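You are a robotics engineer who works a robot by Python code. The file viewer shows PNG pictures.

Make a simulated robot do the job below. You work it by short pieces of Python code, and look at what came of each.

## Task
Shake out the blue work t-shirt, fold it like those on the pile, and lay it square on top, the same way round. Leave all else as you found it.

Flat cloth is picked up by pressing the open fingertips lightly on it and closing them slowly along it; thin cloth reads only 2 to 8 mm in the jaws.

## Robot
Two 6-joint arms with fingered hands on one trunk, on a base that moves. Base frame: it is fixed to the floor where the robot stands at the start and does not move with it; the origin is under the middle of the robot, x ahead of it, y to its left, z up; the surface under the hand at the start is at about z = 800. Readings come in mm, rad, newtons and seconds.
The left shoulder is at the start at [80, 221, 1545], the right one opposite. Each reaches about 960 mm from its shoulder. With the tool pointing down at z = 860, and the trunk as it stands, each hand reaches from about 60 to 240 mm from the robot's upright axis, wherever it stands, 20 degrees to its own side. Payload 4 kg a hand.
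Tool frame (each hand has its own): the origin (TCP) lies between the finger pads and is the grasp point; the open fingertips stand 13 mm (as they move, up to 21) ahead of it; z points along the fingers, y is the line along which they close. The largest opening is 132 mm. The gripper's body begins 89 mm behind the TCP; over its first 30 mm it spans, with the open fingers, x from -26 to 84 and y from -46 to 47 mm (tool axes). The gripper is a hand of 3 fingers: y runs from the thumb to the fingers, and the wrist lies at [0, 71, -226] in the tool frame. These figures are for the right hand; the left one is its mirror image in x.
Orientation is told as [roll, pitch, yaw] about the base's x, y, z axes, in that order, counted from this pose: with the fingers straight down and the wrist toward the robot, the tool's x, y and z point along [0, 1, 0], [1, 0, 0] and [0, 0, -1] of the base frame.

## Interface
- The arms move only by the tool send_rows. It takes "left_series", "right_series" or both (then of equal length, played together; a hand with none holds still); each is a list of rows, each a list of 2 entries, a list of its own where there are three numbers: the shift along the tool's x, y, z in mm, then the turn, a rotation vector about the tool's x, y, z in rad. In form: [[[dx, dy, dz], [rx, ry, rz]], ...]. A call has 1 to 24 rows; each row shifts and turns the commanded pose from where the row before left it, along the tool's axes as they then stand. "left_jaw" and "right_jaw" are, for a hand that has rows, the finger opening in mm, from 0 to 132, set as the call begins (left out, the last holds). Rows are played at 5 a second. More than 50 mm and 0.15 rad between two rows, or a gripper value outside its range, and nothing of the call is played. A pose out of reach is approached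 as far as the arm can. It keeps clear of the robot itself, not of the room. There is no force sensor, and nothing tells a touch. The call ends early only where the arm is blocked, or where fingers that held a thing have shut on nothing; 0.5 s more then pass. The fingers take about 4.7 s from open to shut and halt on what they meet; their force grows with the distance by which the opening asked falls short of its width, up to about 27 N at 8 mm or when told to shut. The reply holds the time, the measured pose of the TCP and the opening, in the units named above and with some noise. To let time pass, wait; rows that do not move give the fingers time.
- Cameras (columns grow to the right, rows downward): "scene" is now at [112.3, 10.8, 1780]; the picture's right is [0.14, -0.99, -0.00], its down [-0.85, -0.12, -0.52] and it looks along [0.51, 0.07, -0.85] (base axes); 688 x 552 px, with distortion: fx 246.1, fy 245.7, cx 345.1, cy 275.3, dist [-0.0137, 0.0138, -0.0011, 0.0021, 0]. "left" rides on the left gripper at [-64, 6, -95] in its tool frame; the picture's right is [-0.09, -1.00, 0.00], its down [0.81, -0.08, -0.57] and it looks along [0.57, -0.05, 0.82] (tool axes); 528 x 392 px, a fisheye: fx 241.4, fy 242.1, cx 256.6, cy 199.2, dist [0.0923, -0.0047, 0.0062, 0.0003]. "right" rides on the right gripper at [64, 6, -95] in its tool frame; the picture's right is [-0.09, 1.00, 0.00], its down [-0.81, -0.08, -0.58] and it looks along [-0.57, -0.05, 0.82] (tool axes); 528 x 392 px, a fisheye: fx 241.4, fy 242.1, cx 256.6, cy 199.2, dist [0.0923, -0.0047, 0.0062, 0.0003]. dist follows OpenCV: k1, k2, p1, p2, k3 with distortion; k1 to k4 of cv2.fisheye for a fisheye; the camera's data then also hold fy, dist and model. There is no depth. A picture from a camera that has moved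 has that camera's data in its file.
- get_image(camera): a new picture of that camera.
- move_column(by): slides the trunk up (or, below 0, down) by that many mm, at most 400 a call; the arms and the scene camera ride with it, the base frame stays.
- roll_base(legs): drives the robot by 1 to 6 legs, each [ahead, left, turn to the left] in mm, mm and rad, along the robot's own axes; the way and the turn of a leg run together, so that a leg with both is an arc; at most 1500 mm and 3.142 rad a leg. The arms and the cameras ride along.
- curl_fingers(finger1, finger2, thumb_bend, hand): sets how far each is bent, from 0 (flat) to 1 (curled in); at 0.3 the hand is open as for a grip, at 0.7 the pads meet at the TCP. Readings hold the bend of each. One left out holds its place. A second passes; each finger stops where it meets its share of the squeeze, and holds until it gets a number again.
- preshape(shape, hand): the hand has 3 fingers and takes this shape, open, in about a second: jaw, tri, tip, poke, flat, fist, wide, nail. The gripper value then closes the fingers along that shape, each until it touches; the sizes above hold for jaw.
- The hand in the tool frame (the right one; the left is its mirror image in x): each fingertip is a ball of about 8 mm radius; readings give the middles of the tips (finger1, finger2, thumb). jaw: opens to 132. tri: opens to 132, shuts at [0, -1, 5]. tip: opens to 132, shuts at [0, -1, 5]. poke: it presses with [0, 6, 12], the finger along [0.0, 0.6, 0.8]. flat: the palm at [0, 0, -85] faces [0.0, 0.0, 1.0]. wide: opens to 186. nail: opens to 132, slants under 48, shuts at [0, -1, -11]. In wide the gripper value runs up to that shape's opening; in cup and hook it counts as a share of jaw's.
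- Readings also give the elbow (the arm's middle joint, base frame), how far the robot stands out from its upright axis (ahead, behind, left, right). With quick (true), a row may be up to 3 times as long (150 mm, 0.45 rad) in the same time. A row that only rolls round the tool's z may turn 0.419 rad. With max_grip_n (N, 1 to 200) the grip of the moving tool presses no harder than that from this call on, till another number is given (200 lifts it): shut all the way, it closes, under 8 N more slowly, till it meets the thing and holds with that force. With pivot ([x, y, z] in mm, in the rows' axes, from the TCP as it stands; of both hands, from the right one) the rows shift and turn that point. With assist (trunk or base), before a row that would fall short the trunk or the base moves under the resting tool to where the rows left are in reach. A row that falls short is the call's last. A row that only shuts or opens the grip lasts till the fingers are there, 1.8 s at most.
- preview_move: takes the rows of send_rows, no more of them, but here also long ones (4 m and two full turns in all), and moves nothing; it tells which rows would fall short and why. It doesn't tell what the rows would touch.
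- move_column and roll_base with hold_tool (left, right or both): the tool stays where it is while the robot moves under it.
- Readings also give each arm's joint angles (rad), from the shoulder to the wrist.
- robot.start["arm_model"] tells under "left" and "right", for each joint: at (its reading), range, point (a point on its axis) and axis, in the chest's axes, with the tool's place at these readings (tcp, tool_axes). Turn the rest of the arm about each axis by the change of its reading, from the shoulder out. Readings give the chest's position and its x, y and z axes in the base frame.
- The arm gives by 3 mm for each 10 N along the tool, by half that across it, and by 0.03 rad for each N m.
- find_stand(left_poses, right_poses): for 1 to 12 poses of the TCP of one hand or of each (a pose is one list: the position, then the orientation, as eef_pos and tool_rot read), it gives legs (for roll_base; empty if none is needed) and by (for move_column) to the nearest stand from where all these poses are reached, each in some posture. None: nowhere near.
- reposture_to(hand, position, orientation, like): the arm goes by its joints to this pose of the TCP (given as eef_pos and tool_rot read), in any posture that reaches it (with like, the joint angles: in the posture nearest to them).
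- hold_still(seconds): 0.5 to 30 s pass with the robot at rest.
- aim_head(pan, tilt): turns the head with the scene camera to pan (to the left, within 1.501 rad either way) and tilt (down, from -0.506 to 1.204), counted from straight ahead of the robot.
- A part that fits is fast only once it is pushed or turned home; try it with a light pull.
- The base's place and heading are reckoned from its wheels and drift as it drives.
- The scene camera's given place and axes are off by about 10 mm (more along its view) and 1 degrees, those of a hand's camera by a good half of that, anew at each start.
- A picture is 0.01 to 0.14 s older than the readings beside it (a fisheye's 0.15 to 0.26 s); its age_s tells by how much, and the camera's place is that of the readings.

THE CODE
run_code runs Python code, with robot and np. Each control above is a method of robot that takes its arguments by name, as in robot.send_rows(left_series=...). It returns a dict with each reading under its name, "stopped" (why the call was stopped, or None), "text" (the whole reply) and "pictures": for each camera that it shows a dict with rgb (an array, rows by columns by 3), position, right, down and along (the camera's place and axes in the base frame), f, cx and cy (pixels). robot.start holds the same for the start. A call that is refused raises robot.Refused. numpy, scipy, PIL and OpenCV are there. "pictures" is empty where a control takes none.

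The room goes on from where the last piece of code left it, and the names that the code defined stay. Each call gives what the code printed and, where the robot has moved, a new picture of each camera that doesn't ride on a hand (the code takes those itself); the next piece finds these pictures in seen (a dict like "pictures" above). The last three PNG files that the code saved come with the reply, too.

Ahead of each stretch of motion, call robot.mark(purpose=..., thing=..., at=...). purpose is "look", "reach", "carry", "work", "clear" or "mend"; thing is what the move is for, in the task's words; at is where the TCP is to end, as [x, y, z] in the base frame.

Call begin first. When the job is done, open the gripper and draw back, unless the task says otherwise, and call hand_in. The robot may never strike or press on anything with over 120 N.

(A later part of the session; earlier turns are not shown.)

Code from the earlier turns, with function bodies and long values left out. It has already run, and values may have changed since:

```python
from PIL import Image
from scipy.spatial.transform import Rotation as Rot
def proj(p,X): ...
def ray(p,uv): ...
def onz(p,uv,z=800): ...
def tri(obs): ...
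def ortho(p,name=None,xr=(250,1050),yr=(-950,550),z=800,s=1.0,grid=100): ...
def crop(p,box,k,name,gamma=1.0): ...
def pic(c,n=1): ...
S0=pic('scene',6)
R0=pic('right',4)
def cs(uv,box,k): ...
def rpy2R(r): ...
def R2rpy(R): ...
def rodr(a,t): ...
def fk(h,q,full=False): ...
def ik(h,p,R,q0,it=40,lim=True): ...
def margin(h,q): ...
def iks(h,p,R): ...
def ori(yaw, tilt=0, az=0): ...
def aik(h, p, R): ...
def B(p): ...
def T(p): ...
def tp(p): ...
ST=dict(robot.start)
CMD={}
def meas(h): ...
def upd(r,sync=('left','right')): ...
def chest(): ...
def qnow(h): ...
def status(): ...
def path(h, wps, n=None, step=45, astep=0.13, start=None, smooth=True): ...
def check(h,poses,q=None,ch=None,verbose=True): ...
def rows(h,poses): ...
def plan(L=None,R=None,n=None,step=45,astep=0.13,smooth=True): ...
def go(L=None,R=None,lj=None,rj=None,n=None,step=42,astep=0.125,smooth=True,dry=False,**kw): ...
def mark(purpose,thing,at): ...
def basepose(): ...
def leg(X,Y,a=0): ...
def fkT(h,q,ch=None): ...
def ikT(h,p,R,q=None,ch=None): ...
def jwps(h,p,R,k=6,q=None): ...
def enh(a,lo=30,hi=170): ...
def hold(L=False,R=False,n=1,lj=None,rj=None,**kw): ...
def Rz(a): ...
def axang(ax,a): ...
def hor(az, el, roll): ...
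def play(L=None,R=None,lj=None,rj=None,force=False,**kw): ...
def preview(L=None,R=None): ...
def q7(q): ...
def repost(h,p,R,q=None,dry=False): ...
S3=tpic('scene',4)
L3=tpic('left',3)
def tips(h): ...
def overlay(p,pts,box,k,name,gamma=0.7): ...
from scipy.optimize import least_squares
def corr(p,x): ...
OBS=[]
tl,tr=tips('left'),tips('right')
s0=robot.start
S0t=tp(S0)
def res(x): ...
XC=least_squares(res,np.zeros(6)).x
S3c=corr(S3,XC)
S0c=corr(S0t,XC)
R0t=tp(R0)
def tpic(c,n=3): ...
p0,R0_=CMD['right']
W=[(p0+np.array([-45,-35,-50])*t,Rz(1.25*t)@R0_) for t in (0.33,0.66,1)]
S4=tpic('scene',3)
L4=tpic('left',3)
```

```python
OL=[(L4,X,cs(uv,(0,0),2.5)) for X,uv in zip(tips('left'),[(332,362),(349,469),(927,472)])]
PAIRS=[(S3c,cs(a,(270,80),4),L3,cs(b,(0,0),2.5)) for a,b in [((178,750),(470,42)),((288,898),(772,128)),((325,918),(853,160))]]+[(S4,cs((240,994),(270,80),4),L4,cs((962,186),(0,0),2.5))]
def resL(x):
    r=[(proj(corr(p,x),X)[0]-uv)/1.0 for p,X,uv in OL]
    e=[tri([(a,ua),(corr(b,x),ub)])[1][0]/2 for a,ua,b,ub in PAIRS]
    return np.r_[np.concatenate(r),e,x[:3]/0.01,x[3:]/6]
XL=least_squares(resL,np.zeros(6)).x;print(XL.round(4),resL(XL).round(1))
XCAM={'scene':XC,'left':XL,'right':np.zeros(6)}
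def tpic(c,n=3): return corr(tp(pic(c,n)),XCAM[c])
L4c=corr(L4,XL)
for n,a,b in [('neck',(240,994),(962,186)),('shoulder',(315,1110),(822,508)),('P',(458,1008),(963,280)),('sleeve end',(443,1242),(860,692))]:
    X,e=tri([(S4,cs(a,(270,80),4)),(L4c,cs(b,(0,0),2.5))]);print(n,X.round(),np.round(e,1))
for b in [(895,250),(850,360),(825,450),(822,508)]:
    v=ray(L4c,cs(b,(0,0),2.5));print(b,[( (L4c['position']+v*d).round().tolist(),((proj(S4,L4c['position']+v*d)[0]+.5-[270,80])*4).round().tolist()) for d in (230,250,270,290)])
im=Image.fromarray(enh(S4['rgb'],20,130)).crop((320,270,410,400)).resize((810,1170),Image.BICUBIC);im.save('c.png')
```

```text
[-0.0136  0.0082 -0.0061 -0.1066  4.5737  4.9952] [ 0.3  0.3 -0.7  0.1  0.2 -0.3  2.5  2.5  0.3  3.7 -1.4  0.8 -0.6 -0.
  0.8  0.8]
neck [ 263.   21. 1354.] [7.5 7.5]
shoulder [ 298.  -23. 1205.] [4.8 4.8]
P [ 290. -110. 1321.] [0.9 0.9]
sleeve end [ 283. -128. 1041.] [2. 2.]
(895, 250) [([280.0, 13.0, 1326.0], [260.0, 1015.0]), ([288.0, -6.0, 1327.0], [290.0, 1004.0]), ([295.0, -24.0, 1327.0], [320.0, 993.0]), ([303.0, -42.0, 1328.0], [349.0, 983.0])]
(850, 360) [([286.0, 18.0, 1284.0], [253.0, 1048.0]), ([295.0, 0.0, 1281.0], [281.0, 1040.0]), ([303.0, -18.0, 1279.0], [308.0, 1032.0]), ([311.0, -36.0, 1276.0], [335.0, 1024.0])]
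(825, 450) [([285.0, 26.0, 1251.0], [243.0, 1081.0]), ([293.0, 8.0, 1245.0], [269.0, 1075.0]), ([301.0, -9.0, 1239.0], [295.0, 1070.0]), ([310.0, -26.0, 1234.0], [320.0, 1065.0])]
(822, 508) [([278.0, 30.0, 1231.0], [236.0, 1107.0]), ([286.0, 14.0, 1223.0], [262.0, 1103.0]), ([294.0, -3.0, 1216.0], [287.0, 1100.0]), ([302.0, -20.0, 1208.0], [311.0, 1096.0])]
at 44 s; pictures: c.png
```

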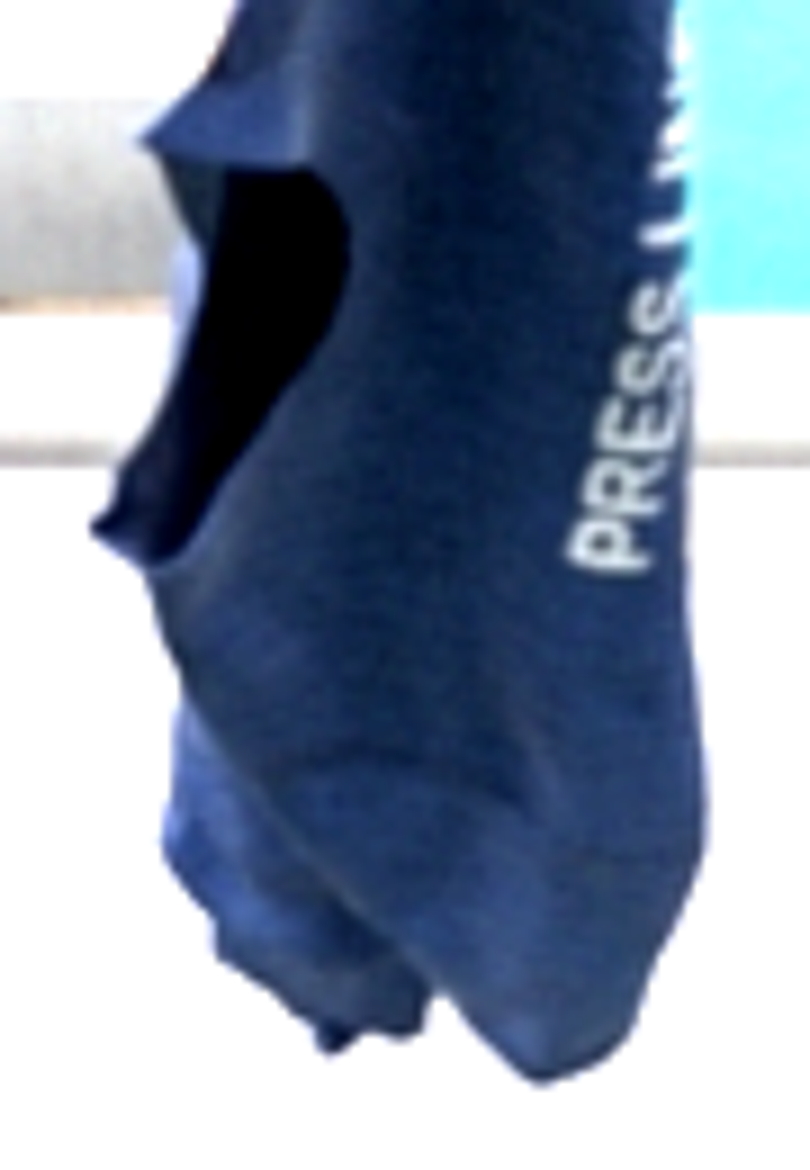

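```python
RLg=hor(-1.15,-0.15,0)
G=np.array([297,-38,1228.])
print(ikT('left',G,RLg),ikT('left',G-RLg[:,2]*75,RLg))
mark('reach','shoulder of the t-shirt',G)
go(L=[(G-RLg[:,2]*75,RLg)],lj=56,step=25)
status()
S5=tpic('scene',3);L5=tpic('left',3)
overlay(S5,np.r_[tips('left'),[G]],(290,270,430,410),7,'c.png')
overlay(L5,np.r_[tips('left'),[G]],(0,0,528,392),2.5,'l.png',0.7)
```

```text
[-0.0479034   0.10867499  1.62354364  1.72429722 -1.77759275  0.09478445] [ 0.1205053   0.03189946  1.68211449  1.75289354 -1.94474377  0.10510173]
 chk left n 7 err 0.000 margin 0.06 jump 0.06 bad [] q [ 0.12  0.03  1.68  1.75 -1.94  0.11]
left [ 266.3   29.8 1216.2] err [-0.4  0.1 -0.6] z [ 0.4  -0.9   0.15] y [0.91 0.41 0.  ] open 55.8 q [ 0.12  0.02  1.7   1.75 -1.95  0.1 ]
right [ 354.2  -84.3 1709.8] err [-0.8  0.7 -0.2] z [-0.81  0.55 -0.2 ] y [-0.52 -0.83 -0.19] open 0.0 q [ 0.06  1.44  0.9   1.8  -1.85 -2.63]
chest [-226.   -4. 1545.] t 45.8
at 46 s; pictures: scene, c.png, l.png
```

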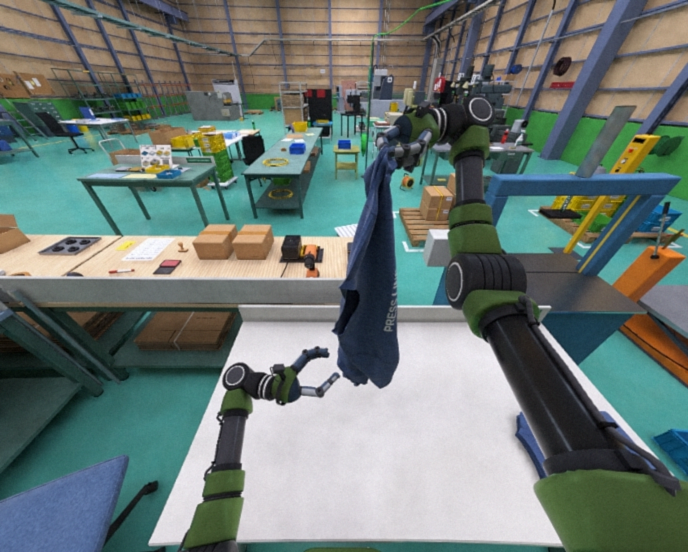

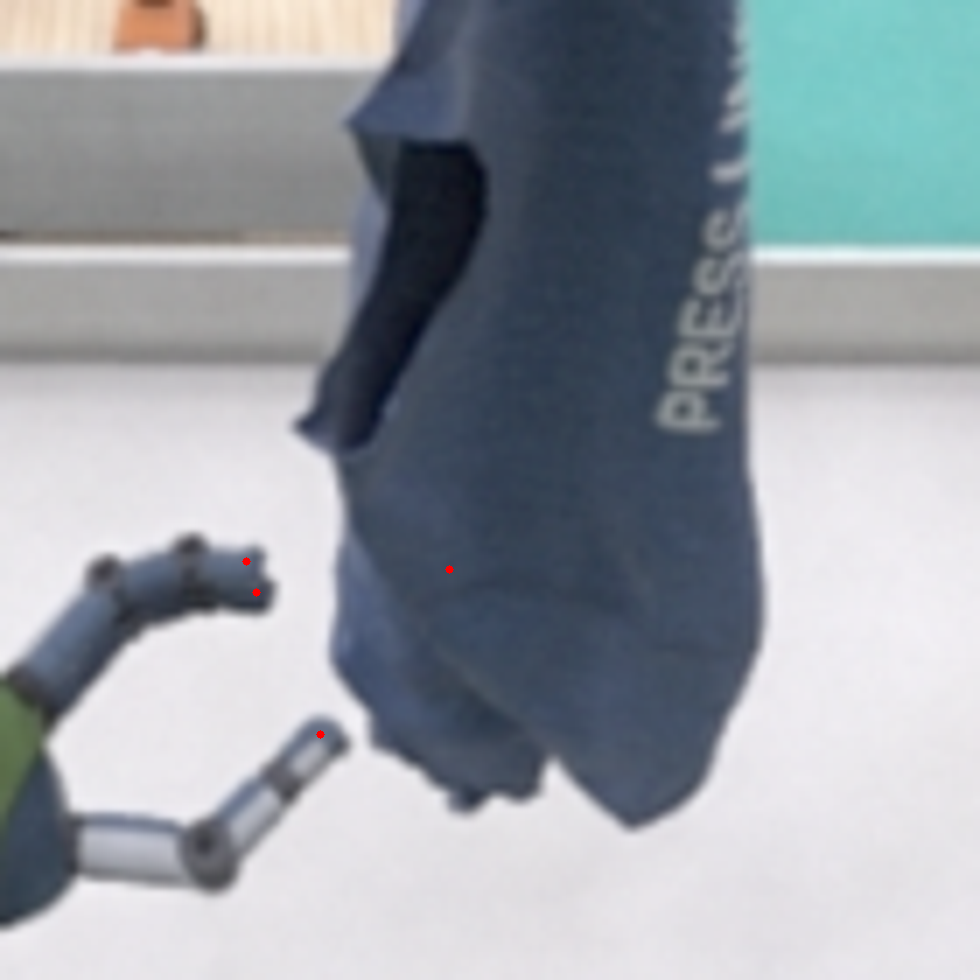

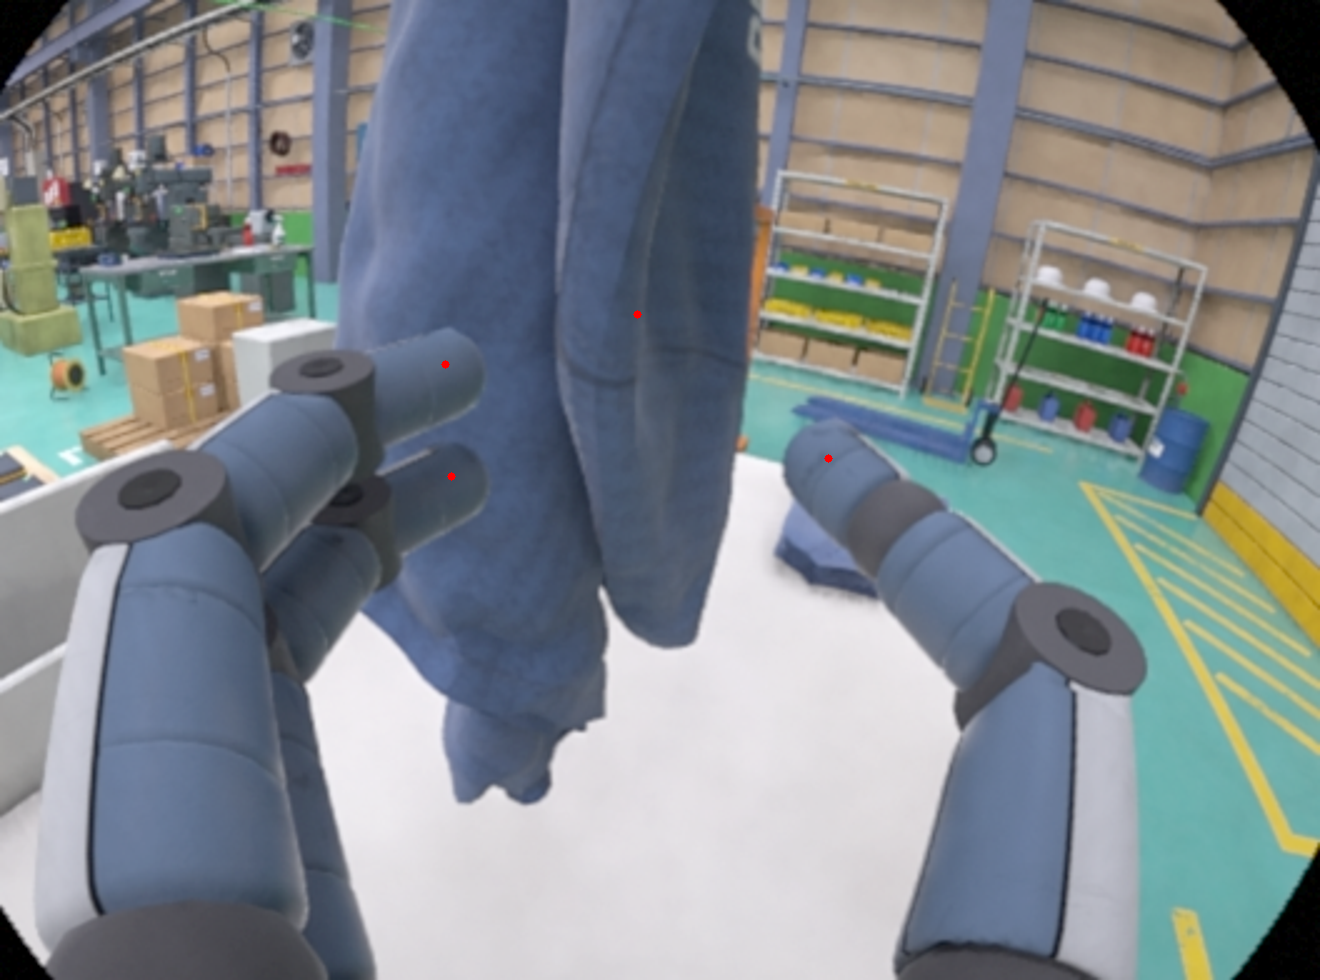

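```python
X,e=tri([(L4c,cs((822,508),(0,0),2.5)),(L5,cs((590,381),(0,0),2.5))]);print(X,e)
G=np.array([304,-42,1226.])
go(L=[(G,RLg)],step=25)
La=tpic('left',1)
hold(L=True,n=2,lj=0)
status();print(ST['left_fingertips'])
Lb=tpic('left',1);S6=tpic('scene',2)
Image.fromarray(np.hstack([La['rgb'],Lb['rgb']])).resize((1584,588)).save('l.png')
crop(S6,(290,270,430,410),7,'c.png',0.7)
```

```text
[2.91794010e+02 6.71167116e-01 1.21770948e+03] [np.float64(0.2378822190256848), np.float64(0.23794408858683572)]
 chk left n 5 err 0.000 margin 0.09 jump 0.04 bad [] q [-0.06  0.13  1.6   1.72 -1.77  0.08]
 chk left n 2 err 0.000 margin 0.24 jump 0.02 bad [] q [-0.06  0.13  1.6   1.72 -1.77  0.08]
left [ 303.6  -42.2 1225.7] err [-0.4 -0.2 -0.3] z [ 0.4  -0.9   0.15] y [0.91 0.41 0.  ] open 0.0 q [-0.06  0.12  1.62  1.72 -1.77  0.08]
right [ 354.3  -84.4 1709.8] err [-0.7  0.6 -0.2] z [-0.81  0.55 -0.2 ] y [-0.52 -0.83 -0.19] open 0.0 q [ 0.06  1.44  0.9   1.8  -1.85 -2.63]
chest [-226.   -4. 1545.] t 51.1
[[-11.3, 6.9, 5.5], [12.0, 5.2, 5.8], [0.7, -4.7, 5.4]]
at 51 s; pictures: scene, l.png, c.png
```

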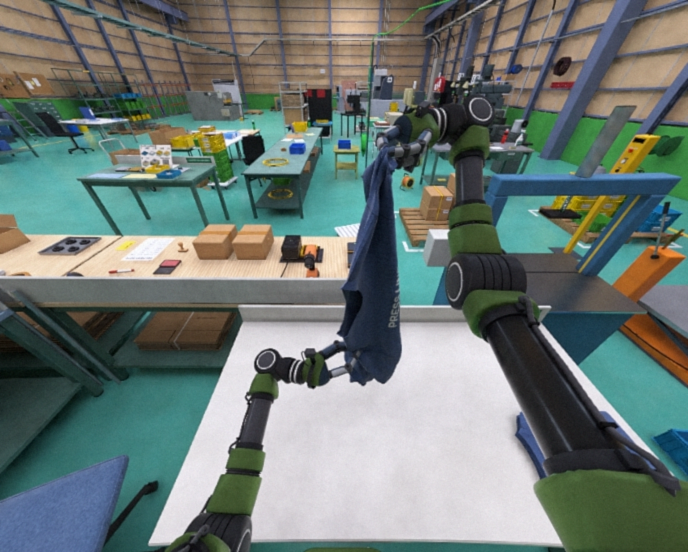

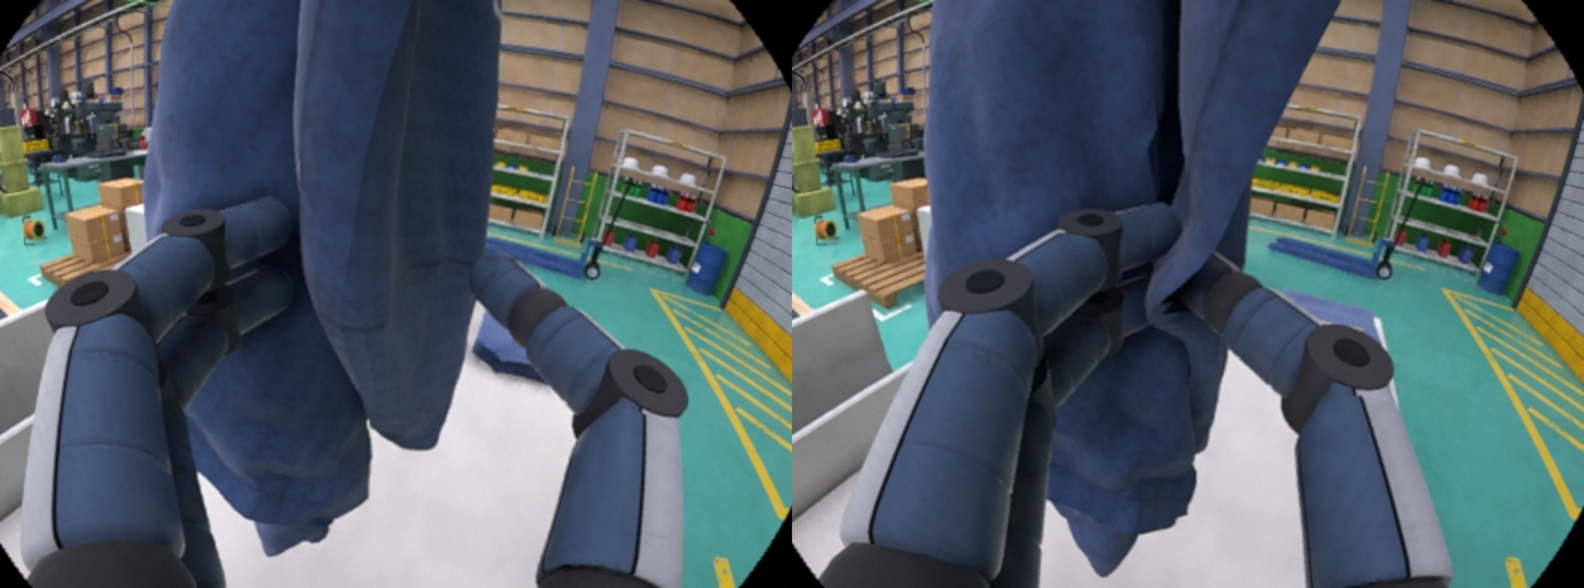

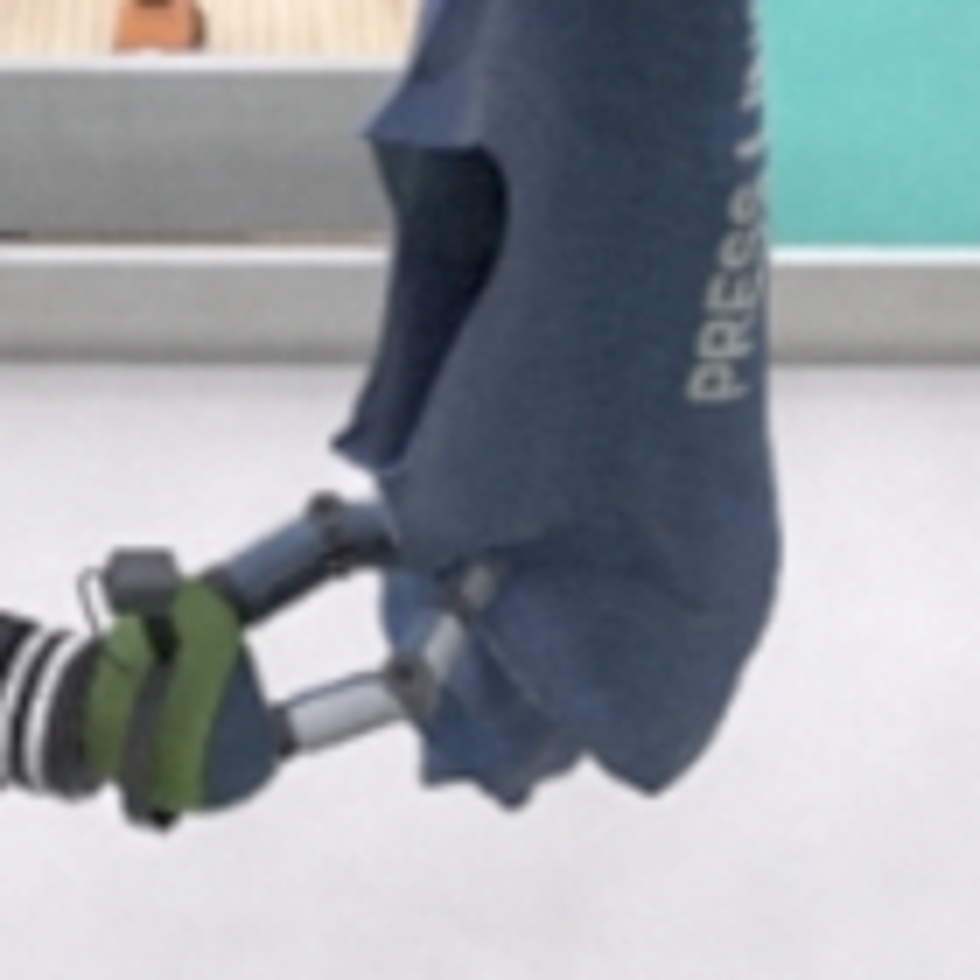

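```python
for az in [0,-0.3,-0.6]:
  for tl in [1.3,1.5,1.7]:
    for p in [[420,120,1680],[450,100,1660]]:
        q=ikT('left',p,Rz(az)@ori(0,tl));print(az,tl,p,None if q is None else q.round(2))
print(ikT('right',[420,-270,1500],hor(1.4,0.1,0.2)))
```

```text
0 1.3 [420, 120, 1680] None
0 1.3 [450, 100, 1660] None
0 1.5 [420, 120, 1680] None
0 1.5 [450, 100, 1660] None
0 1.7 [420, 120, 1680] None
0 1.7 [450, 100, 1660] None
-0.3 1.3 [420, 120, 1680] None
-0.3 1.3 [450, 100, 1660] None
-0.3 1.5 [420, 120, 1680] None
-0.3 1.5 [450, 100, 1660] None
-0.3 1.7 [420, 120, 1680] None
-0.3 1.7 [450, 100, 1660] None
-0.6 1.3 [420, 120, 1680] None
-0.6 1.3 [450, 100, 1660] None
-0.6 1.5 [420, 120, 1680] None
-0.6 1.5 [450, 100, 1660] None
-0.6 1.7 [420, 120, 1680] None
-0.6 1.7 [450, 100, 1660] None
[ 0.49665084  0.70229766  1.69222669  1.34185293 -1.29678001 -2.51263395]
at 51 s; pictures: none, as the robot has not moved
```

```python
for p in [[450,100,1660],[520,100,1600],[450,100,1500]]:
 for az in [0,-0.4,-0.8]:
  for el in [-0.4,0,0.4]:
    out=[]
    for roll in [0.5,0,-0.4,-0.8,-1.2,-1.57]:
        c,A=chest();q,e=ik('left',A.T@(np.array(p)-c),A.T@hor(az,el,roll),[-0.1,1,1.6,1.0,-1.6,0.5],60)
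        out.append('%.1f:%.2f'%(roll,q[4]) if e<2e-3 else '   --   ')
    print(p,az,el,out)
```

```text
[450, 100, 1660] 0 -0.4 ['0.5:-0.64', '0.0:-1.01', '-0.4:-1.28', '-0.8:-1.52', '-1.2:-1.67', '-1.6:-1.72']
[450, 100, 1660] 0 0 ['0.5:-1.11', '0.0:-1.49', '-0.4:-1.78', '   --   ', '   --   ', '   --   ']
[450, 100, 1660] 0 0.4 ['0.5:-1.56', '0.0:-1.86', '   --   ', '   --   ', '   --   ', '   --   ']
[450, 100, 1660] -0.4 -0.4 ['0.5:-0.86', '0.0:-1.15', '-0.4:-1.35', '-0.8:-1.53', '-1.2:-1.67', '-1.6:-1.71']
[450, 100, 1660] -0.4 0 ['0.5:-1.15', '0.0:-1.49', '-0.4:-1.75', '-0.8:-1.98', '   --   ', '   --   ']
[450, 100, 1660] -0.4 0.4 ['0.5:-1.52', '0.0:-1.82', '   --   ', '   --   ', '   --   ', '   --   ']
[450, 100, 1660] -0.8 -0.4 ['0.5:-1.16', '0.0:-1.39', '-0.4:-1.53', '-0.8:-1.63', '-1.2:-1.68', '-1.6:-1.68']
[450, 100, 1660] -0.8 0 ['0.5:-1.31', '0.0:-1.62', '-0.4:-1.83', '-0.8:-2.00', '   --   ', '   --   ']
[450, 100, 1660] -0.8 0.4 ['0.5:-1.58', '0.0:-1.90', '   --   ', '   --   ', '   --   ', '   --   ']
[520, 100, 1600] 0 -0.4 ['0.5:-0.53', '0.0:-0.82', '-0.4:-1.05', '-0.8:-1.25', '-1.2:-1.39', '-1.6:-1.45']
[520, 100, 1600] 0 0 ['0.5:-0.87', '0.0:-1.26', '-0.4:-1.54', '-0.8:-1.77', '-1.2:-1.93', '-1.6:-1.98']
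[520, 100, 1600] 0 0.4 ['0.5:-1.32', '0.0:-1.65', '-0.4:-1.90', '   --   ', '   --   ', '   --   ']
[520, 100, 1600] -0.4 -0.4 ['0.5:-0.90', '0.0:-1.10', '-0.4:-1.25', '-0.8:-1.36', '-1.2:-1.44', '-1.6:-1.45']
[520, 100, 1600] -0.4 0 ['0.5:-1.06', '0.0:-1.39', '-0.4:-1.62', '-0.8:-1.81', '-1.2:-1.94', '-1.6:-1.98']
[520, 100, 1600] -0.4 0.4 ['0.5:-1.39', '0.0:-1.71', '-0.4:-1.96', '   --   ', '   --   ', '   --   ']
[520, 100, 1600] -0.8 -0.4 ['0.5:-1.28', '0.0:-1.45', '-0.4:-1.53', '-0.8:-1.57', '-1.2:-1.56', '-1.6:-1.50']
[520, 100, 1600] -0.8 0 ['0.5:-1.35', '0.0:-1.63', '-0.4:-1.80', '-0.8:-1.92', '-1.2:-1.98', '-1.6:-1.96']
[520, 100, 1600] -0.8 0.4 ['0.5:-1.57', '0.0:-1.88', '   --   ', '   --   ', '   --   ', '   --   ']
[450, 100, 1500] 0 -0.4 ['0.5:-0.50', '0.0:-0.72', '-0.4:-0.92', '-0.8:-1.11', '-1.2:-1.26', '-1.6:-1.33']
[450, 100, 1500] 0 0 ['0.5:-0.76', '0.0:-1.17', '-0.4:-1.46', '-0.8:-1.71', '-1.2:-1.89', '-1.6:-1.95']
[450, 100, 1500] 0 0.4 ['0.5:-1.28', '0.0:-1.63', '-0.4:-1.91', '   --   ', '   --   ', '   --   ']
[450, 100, 1500] -0.4 -0.4 ['0.5:-0.94', '0.0:-1.10', '-0.4:-1.21', '-0.8:-1.30', '-1.2:-1.35', '-1.6:-1.33']
[450, 100, 1500] -0.4 0 ['0.5:-1.04', '0.0:-1.37', '-0.4:-1.60', '-0.8:-1.79', '-1.2:-1.92', '-1.6:-1.95']
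[450, 100, 1500] -0.4 0.4 ['0.5:-1.38', '0.0:-1.72', '-0.4:-1.98', '   --   ', '   --   ', '   --   ']
[450, 100, 1500] -0.8 -0.4 ['0.5:-1.34', '0.0:-1.49', '-0.4:-1.55', '-0.8:-1.57', '-1.2:-1.54', '-1.6:-1.46']
[450, 100, 1500] -0.8 0 ['0.5:-1.38', '0.0:-1.65', '-0.4:-1.81', '-0.8:-1.93', '-1.2:-1.98', '-1.6:-1.96']
[450, 100, 1500] -0.8 0.4 ['0.5:-1.58', '0.0:-1.89', '   --   ', '   --   ', '   --   ', '   --   ']
at 51 s; pictures: none, as the robot has not moved
```

```python
WL=[([340,90,1370],hor(-0.85,-0.1,-0.2)),([410,120,1540],hor(-0.6,-0.05,-0.45)),([450,90,1670],hor(-0.4,0,-0.6))]
WR=[([385,-170,1660],hor(2.1,0.15,0.2)),([410,-270,1580],hor(1.7,0.1,0.2)),([410,-280,1460],hor(1.3,0.1,0.2))]
a,b=plan(WL,WR,step=36,astep=0.1)
print([round(np.linalg.norm(x[0]-y[0])) for x,y in zip(a,b)])
mark('work','blue work t-shirt',[450,90,1670])
play(a,b)
status()
S7=tpic('scene',3);crop(S7,(200,60,560,420),3,'c.png',0.7)
```

```text
[476, 457, 439, 424, 411, 399, 390, 386, 388, 393, 395, 394, 394, 398, 405, 417, 427]
 chk left n 17 err 0.000 margin 0.13 jump 0.09 bad [] q [ 0.04  1.    2.02  1.01 -1.88  0.98]
 chk right n 17 err 0.000 margin 0.18 jump 0.08 bad [] q [ 0.52  0.58  1.78  1.29 -1.24 -2.53]
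left [ 448.4   87.6 1670.7] err [-1.6 -2.4  0.7] z [ 0.92 -0.39  0.  ] y [0.32 0.76 0.57] open 0.0 q [ 0.04  1.    2.04  1.   -1.89  1.  ]
right [ 408.6 -280.7 1460.4] err [-1.4 -0.7  0.4] z [ 0.26  0.96 -0.1 ] y [-0.95  0.24 -0.2 ] open 0.0 q [ 0.53  0.57  1.81  1.3  -1.25 -2.52]
chest [-226.   -5. 1545.] t 56.1
at 56 s; pictures: scene, c.png
```

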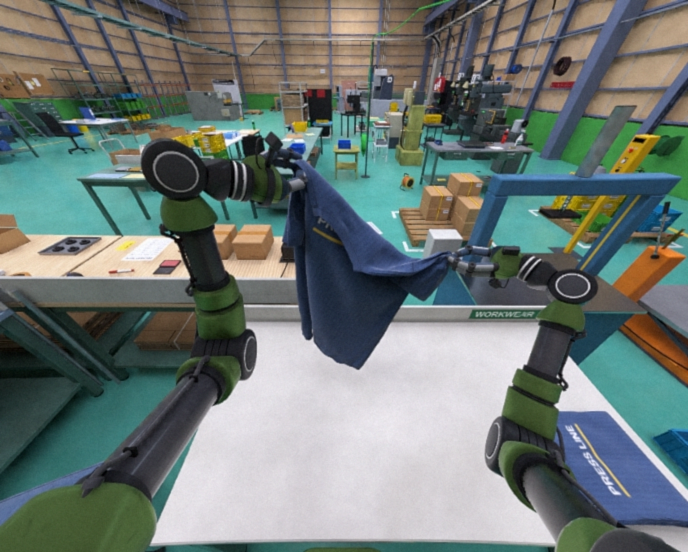

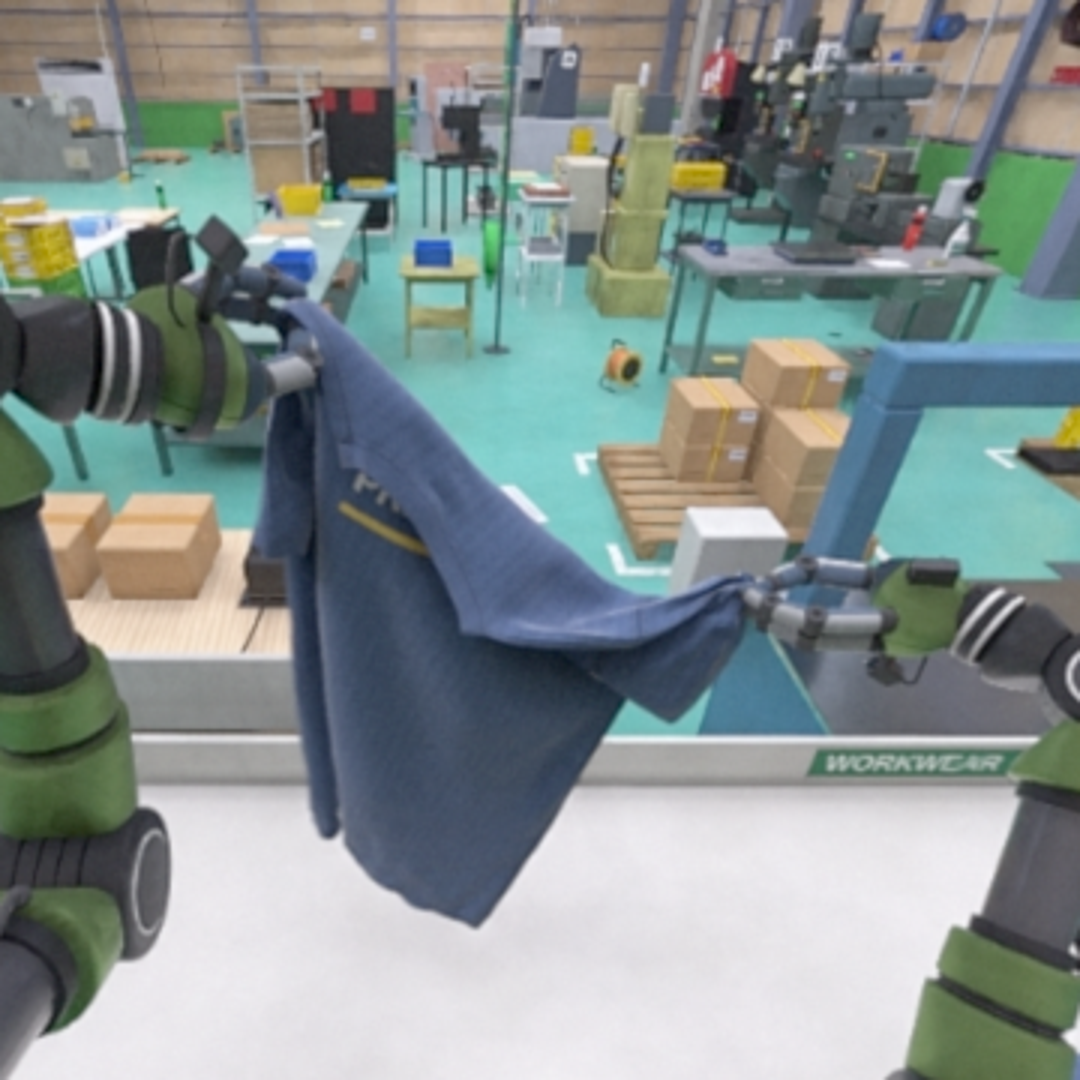

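```python
mark('clear','sleeve of the t-shirt',[400,-170,1310])
go(R=[([405,-170,1310],hor(1.2,0.05,0.2))],step=38)
hold(R=True,n=2,rj=56)
print(ST['right_opening'])
W=[([370,-225,1300],hor(1.1,0,-0.3)),([345,-225,1290],hor(1.0,-0.1,-1.57)),([325,-200,1280],hor(0.95,-0.15,-np.pi))]
try:
    go(R=W,dry=True)
    print(ikT('right',W[-1][0],W[-1][1]))
except Exception as e: print(e)
S8=tpic('scene',3);crop(S8,(240,120,460,420),3.5,'c.png',0.7)
```

```text
chk right n 6 err 0.000 margin 0.23 jump 0.08 bad [] q [ 0.3   0.19  1.85  1.26 -0.87 -2.77]
 chk right n 2 err 0.000 margin 0.23 jump 0.02 bad [] q [ 0.3   0.2   1.85  1.26 -0.87 -2.78]
56.5
 chk right n 30 err 0.119 margin 0.00 jump 0.14 bad [20, 21, 22, 23, 24, 25, 26, 27, 28, 29] q [ 0.45  0.2   1.66  1.86 -2.01  0.29]
None
at 60 s; pictures: scene, c.png
```

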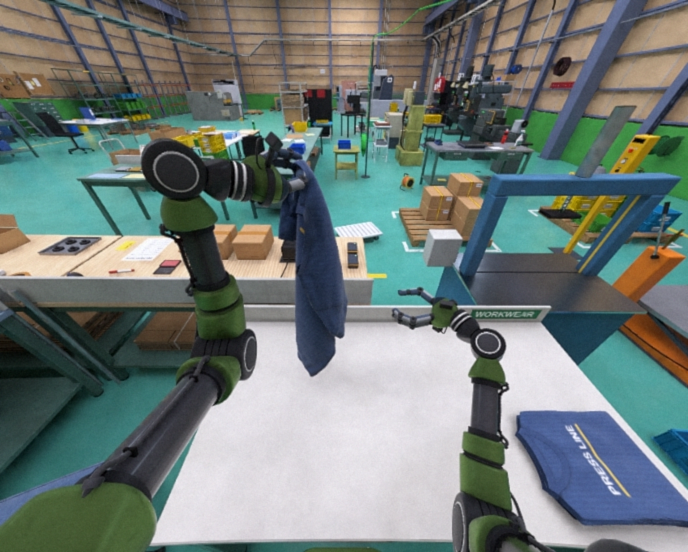

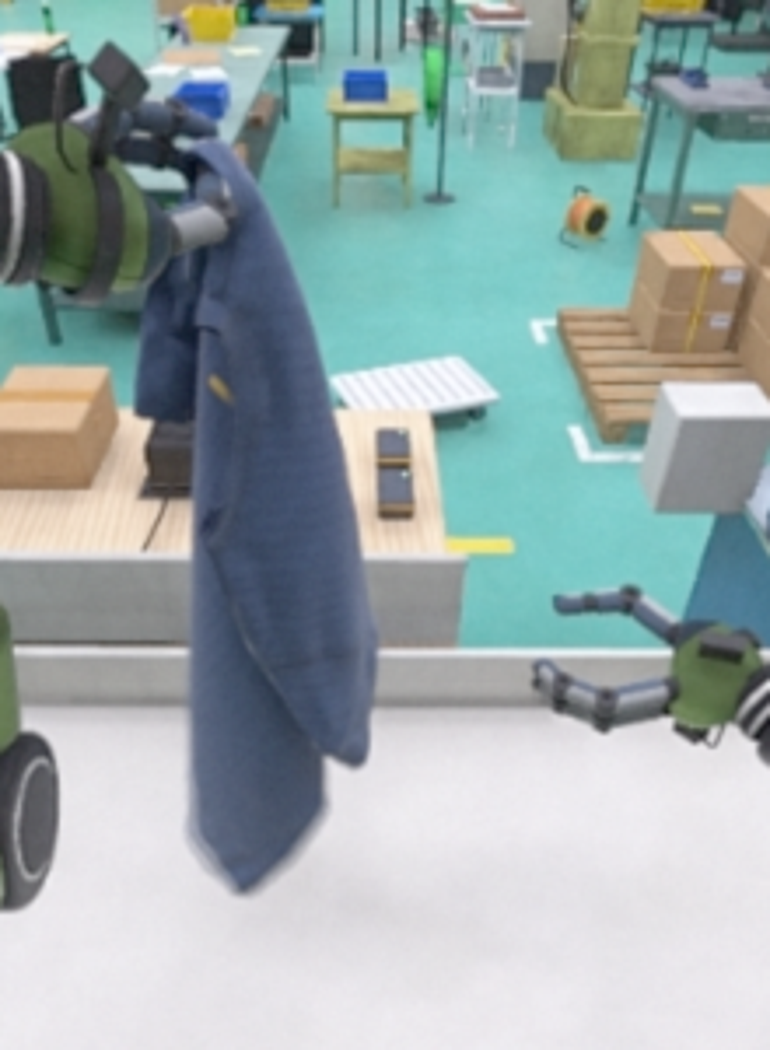

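```python
S8=tpic('scene',4);R8=tpic('right',3)
status()
overlay(R8,tips('right'),(0,0,528,392),2.5,'r.png',0.7)
im=Image.fromarray(enh(S8['rgb'],20,150)).crop((270,140,370,390)).resize((500,1250),Image.BICUBIC);im.save('c.png')
```

```text
left [ 448.3   89.3 1670.6] err [-1.7 -0.7  0.6] z [ 0.92 -0.39  0.  ] y [0.32 0.76 0.57] open 0.0 q [ 0.04  1.    2.04  1.01 -1.89  1.  ]
right [ 404.  -170.1 1309.8] err [-1.  -0.1 -0.2] z [ 0.36  0.93 -0.05] y [-0.92  0.35 -0.2 ] open 56.5 q [ 0.3   0.18  1.87  1.26 -0.88 -2.76]
chest [-226.   -4. 1545.] t 59.8
at 63 s; pictures: r.png, c.png
```

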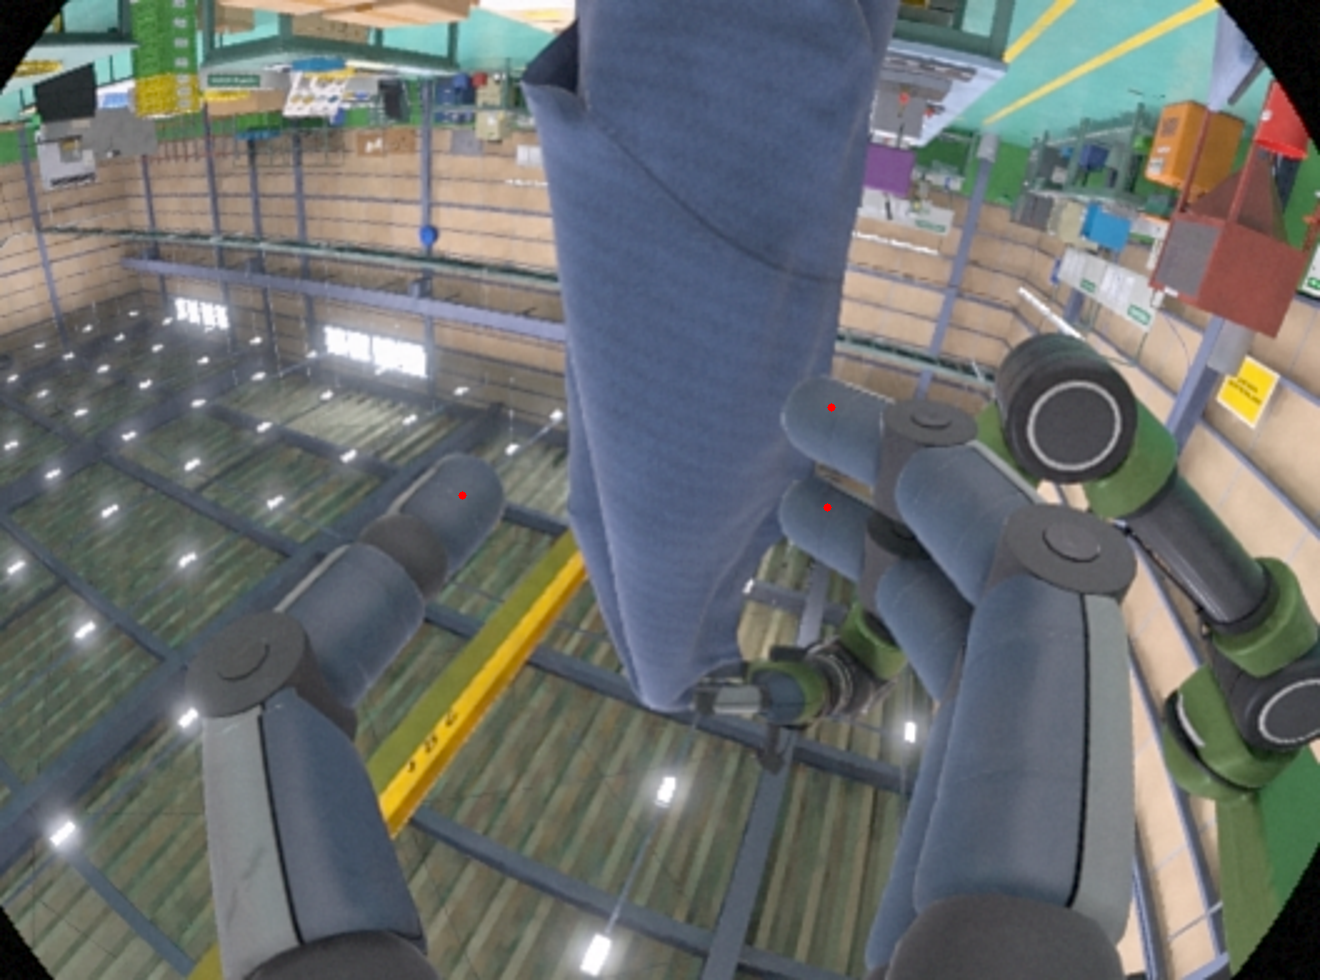

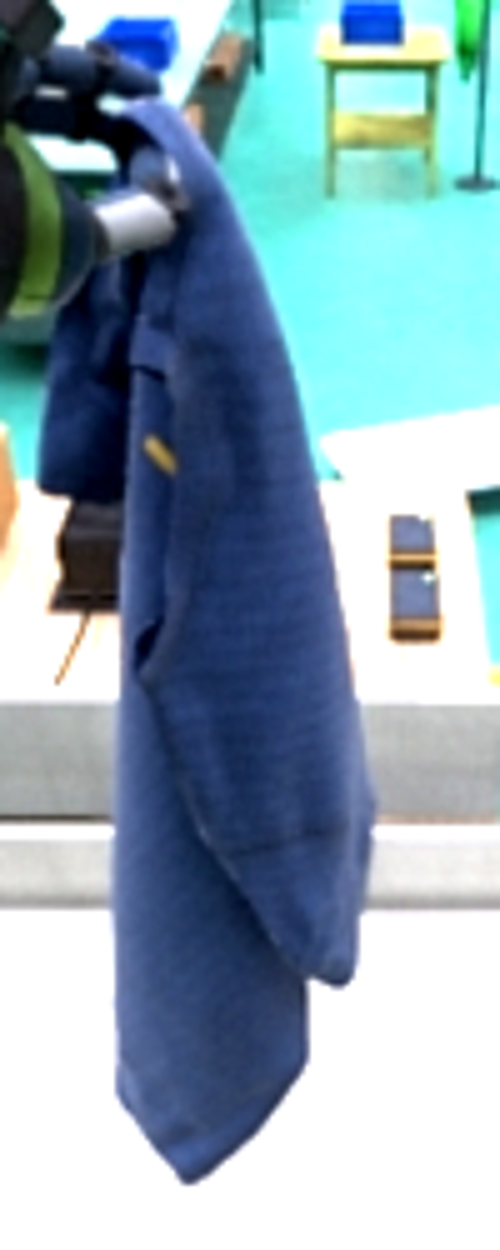

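```python
for n,a,b in [('shoulder',(215,853),(842,282)),('neck',(135,675),(812,478)),('seam mid',(300,842),(720,235))]:
    X,e=tri([(S8,cs(a,(270,140),5)),(R8,cs(b,(0,0),2.5))]);print(n,X.round(),np.round(e,1))
for b in [(842,282),(780,270),(700,215),(600,128)]:
    v=ray(R8,cs(b,(0,0),2.5));print(b,[( (R8['position']+v*d).round().tolist(),((proj(S8,R8['position']+v*d)[0]+.5-[270,140])*5).round().tolist()) for d in (270,300,330,360)])
```

```text
shoulder [ 384.   77. 1301.] [2.6 2.6]
neck [ 374.  106. 1436.] [1.3 1.3]
seam mid [ 434.   29. 1276.] [14.7 14.7]
(842, 282) [([384.0, 4.0, 1292.0], [346.0, 860.0]), ([384.0, 33.0, 1297.0], [294.0, 854.0]), ([385.0, 63.0, 1301.0], [241.0, 847.0]), ([386.0, 93.0, 1306.0], [188.0, 840.0])]
(780, 270) [([410.0, 1.0, 1292.0], [350.0, 827.0]), ([414.0, 31.0, 1297.0], [300.0, 817.0]), ([418.0, 60.0, 1302.0], [250.0, 806.0]), ([422.0, 90.0, 1306.0], [200.0, 796.0])]
(700, 215) [([447.0, -4.0, 1275.0], [359.0, 804.0]), ([455.0, 25.0, 1278.0], [313.0, 792.0]), ([463.0, 54.0, 1280.0], [268.0, 780.0]), ([471.0, 83.0, 1283.0], [223.0, 769.0])]
(600, 128) [([490.0, -19.0, 1244.0], [382.0, 793.0]), ([502.0, 8.0, 1243.0], [341.0, 781.0]), ([515.0, 36.0, 1242.0], [302.0, 769.0]), ([528.0, 63.0, 1241.0], [263.0, 757.0])]
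at 63 s; pictures: none, as the robot has not moved
```

```python
WL=[([460,75,1670],hor(0.05,0,-0.6)),([470,60,1670],hor(0.5,0,-0.6))]
WR=[([370,-165,1305],hor(0.9,0,-0.9)),([340,-110,1295],hor(0.5,-0.1,-2.1)),([330,-15,1290],hor(0.15,-0.15,-np.pi))]
a,b=plan(WL,WR,step=36,astep=0.13)
ok1,ql=check('left',a);ok2,qr=check('right',b)
for h,q in (('left',ql),('right',qr)):
    _,_,ax,pt=fk(h,q,True);print(h,(chest()[0]+pt[2]).round(),(chest()[0]+pt[4]).round())
mark('reach','second shoulder of the t-shirt',[440,0,1300])
play(a,b)
upd(robot.hold_still(seconds=0.6),sync=())
status()
S9=tpic('scene',3);R9=tpic('right',3)
overlay(R9,np.r_[tips('right'),[[440,2,1301]]],(0,0,528,392),2.5,'r.png',0.7)
crop(S9,(240,120,460,420),3.5,'c.png',0.7)
```

```text
chk left n 30 err 0.000 margin 0.12 jump 0.05 bad [] q [-0.49  1.03  1.9  -0.37 -1.75  1.17]
 chk right n 30 err 0.000 margin 0.31 jump 0.18 bad [] q [-0.38 -0.21  2.14  1.15 -0.53  0.44]
left [ 149.   56. 1385.] [ 243.    5. 1711.]
right [-188. -240. 1170.] [ 121. -117. 1257.]
 chk left n 30 err 0.000 margin 0.12 jump 0.05 bad [] q [-0.49  1.03  1.9  -0.37 -1.75  1.17]
 chk right n 30 err 0.000 margin 0.31 jump 0.18 bad [] q [-0.38 -0.21  2.14  1.15 -0.53  0.44]
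left [ 467.8   58.6 1670.4] err [-2.2 -1.4  0.4] z [0.88 0.48 0.  ] y [-0.4   0.72  0.57] open 0.0 q [-0.5   1.02  1.92 -0.38 -1.76  1.16]
right [ 329.3  -16.  1289.6] err [-0.7 -1.  -0.4] z [0.98 0.14 0.15] y [ 0.14 -0.99  0.  ] open 56.5 q [-0.39 -0.22  2.15  1.13 -0.52  0.45]
chest [-227.   -4. 1545.] t 70.4
at 71 s; pictures: scene, r.png, c.png
```

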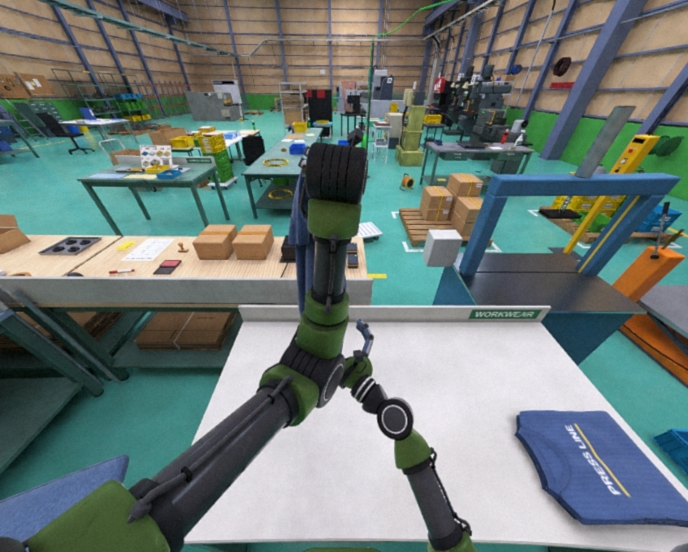

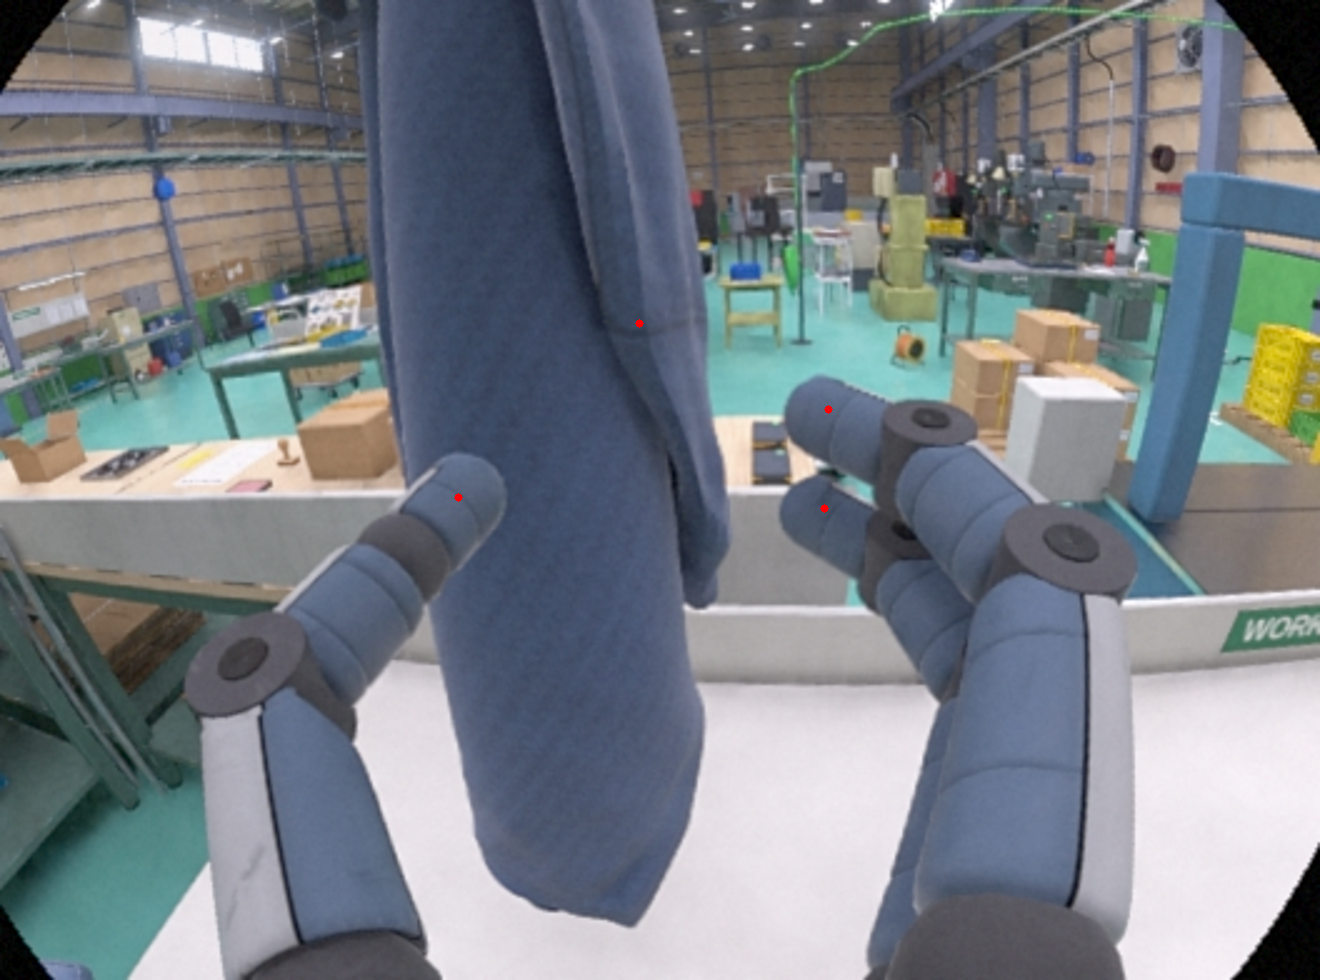

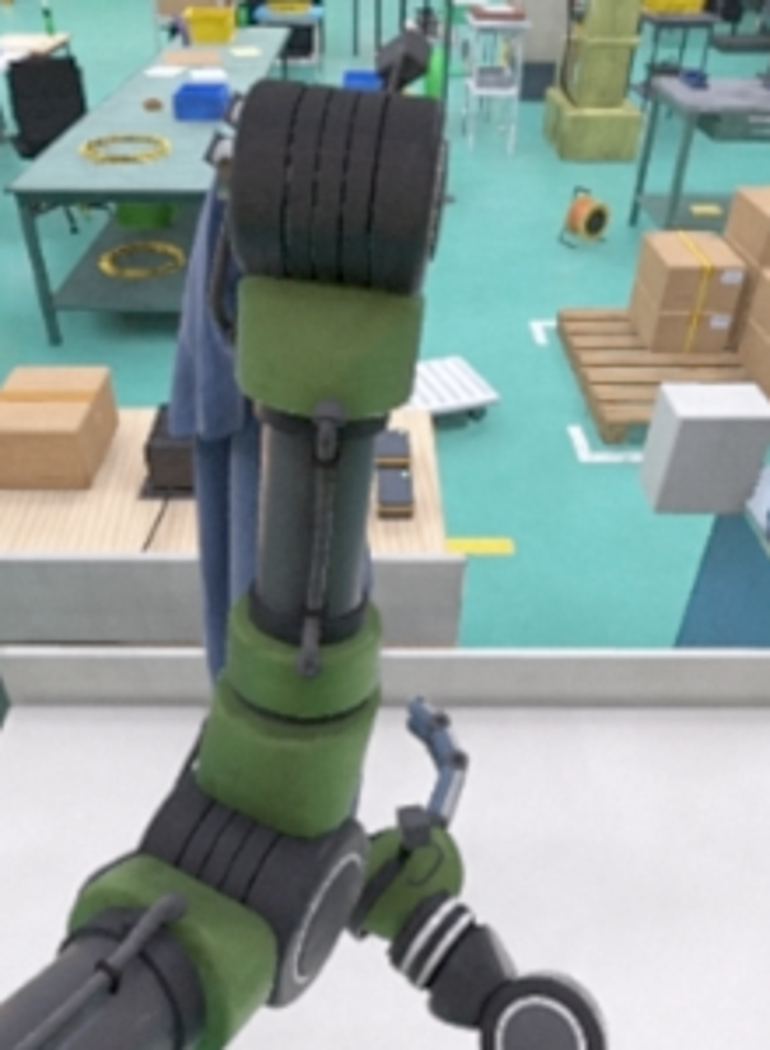

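```python
RRg=hor(0.15,-0.15,-np.pi)
G=np.array([466,3,1316.])
go(R=[(G-RRg[:,2]*50,RRg)],rj=40,step=28)
R10=tpic('right',3)
overlay(R10,np.r_[tips('right'),[[440,2,1301],G]],(0,0,528,392),2.5,'r.png',0.6)
status()
```

```text
chk right n 5 err 0.000 margin 0.45 jump 0.06 bad [] q [-0.32  0.04  1.95  1.13 -0.6   0.49]
left [ 468.1   59.  1671. ] err [-1.9 -1.   1. ] z [0.88 0.48 0.  ] y [-0.4   0.72  0.57] open 0.0 q [-0.5   1.03  1.92 -0.38 -1.76  1.16]
right [ 416.6   -5.5 1308.1] err [-0.5 -1.1 -0.4] z [0.98 0.14 0.15] y [ 0.14 -0.99  0.  ] open 40.7 q [-0.32  0.02  1.97  1.11 -0.59  0.5 ]
chest [-227.   -4. 1545.] t 72.3
at 72 s; pictures: scene, r.png
```

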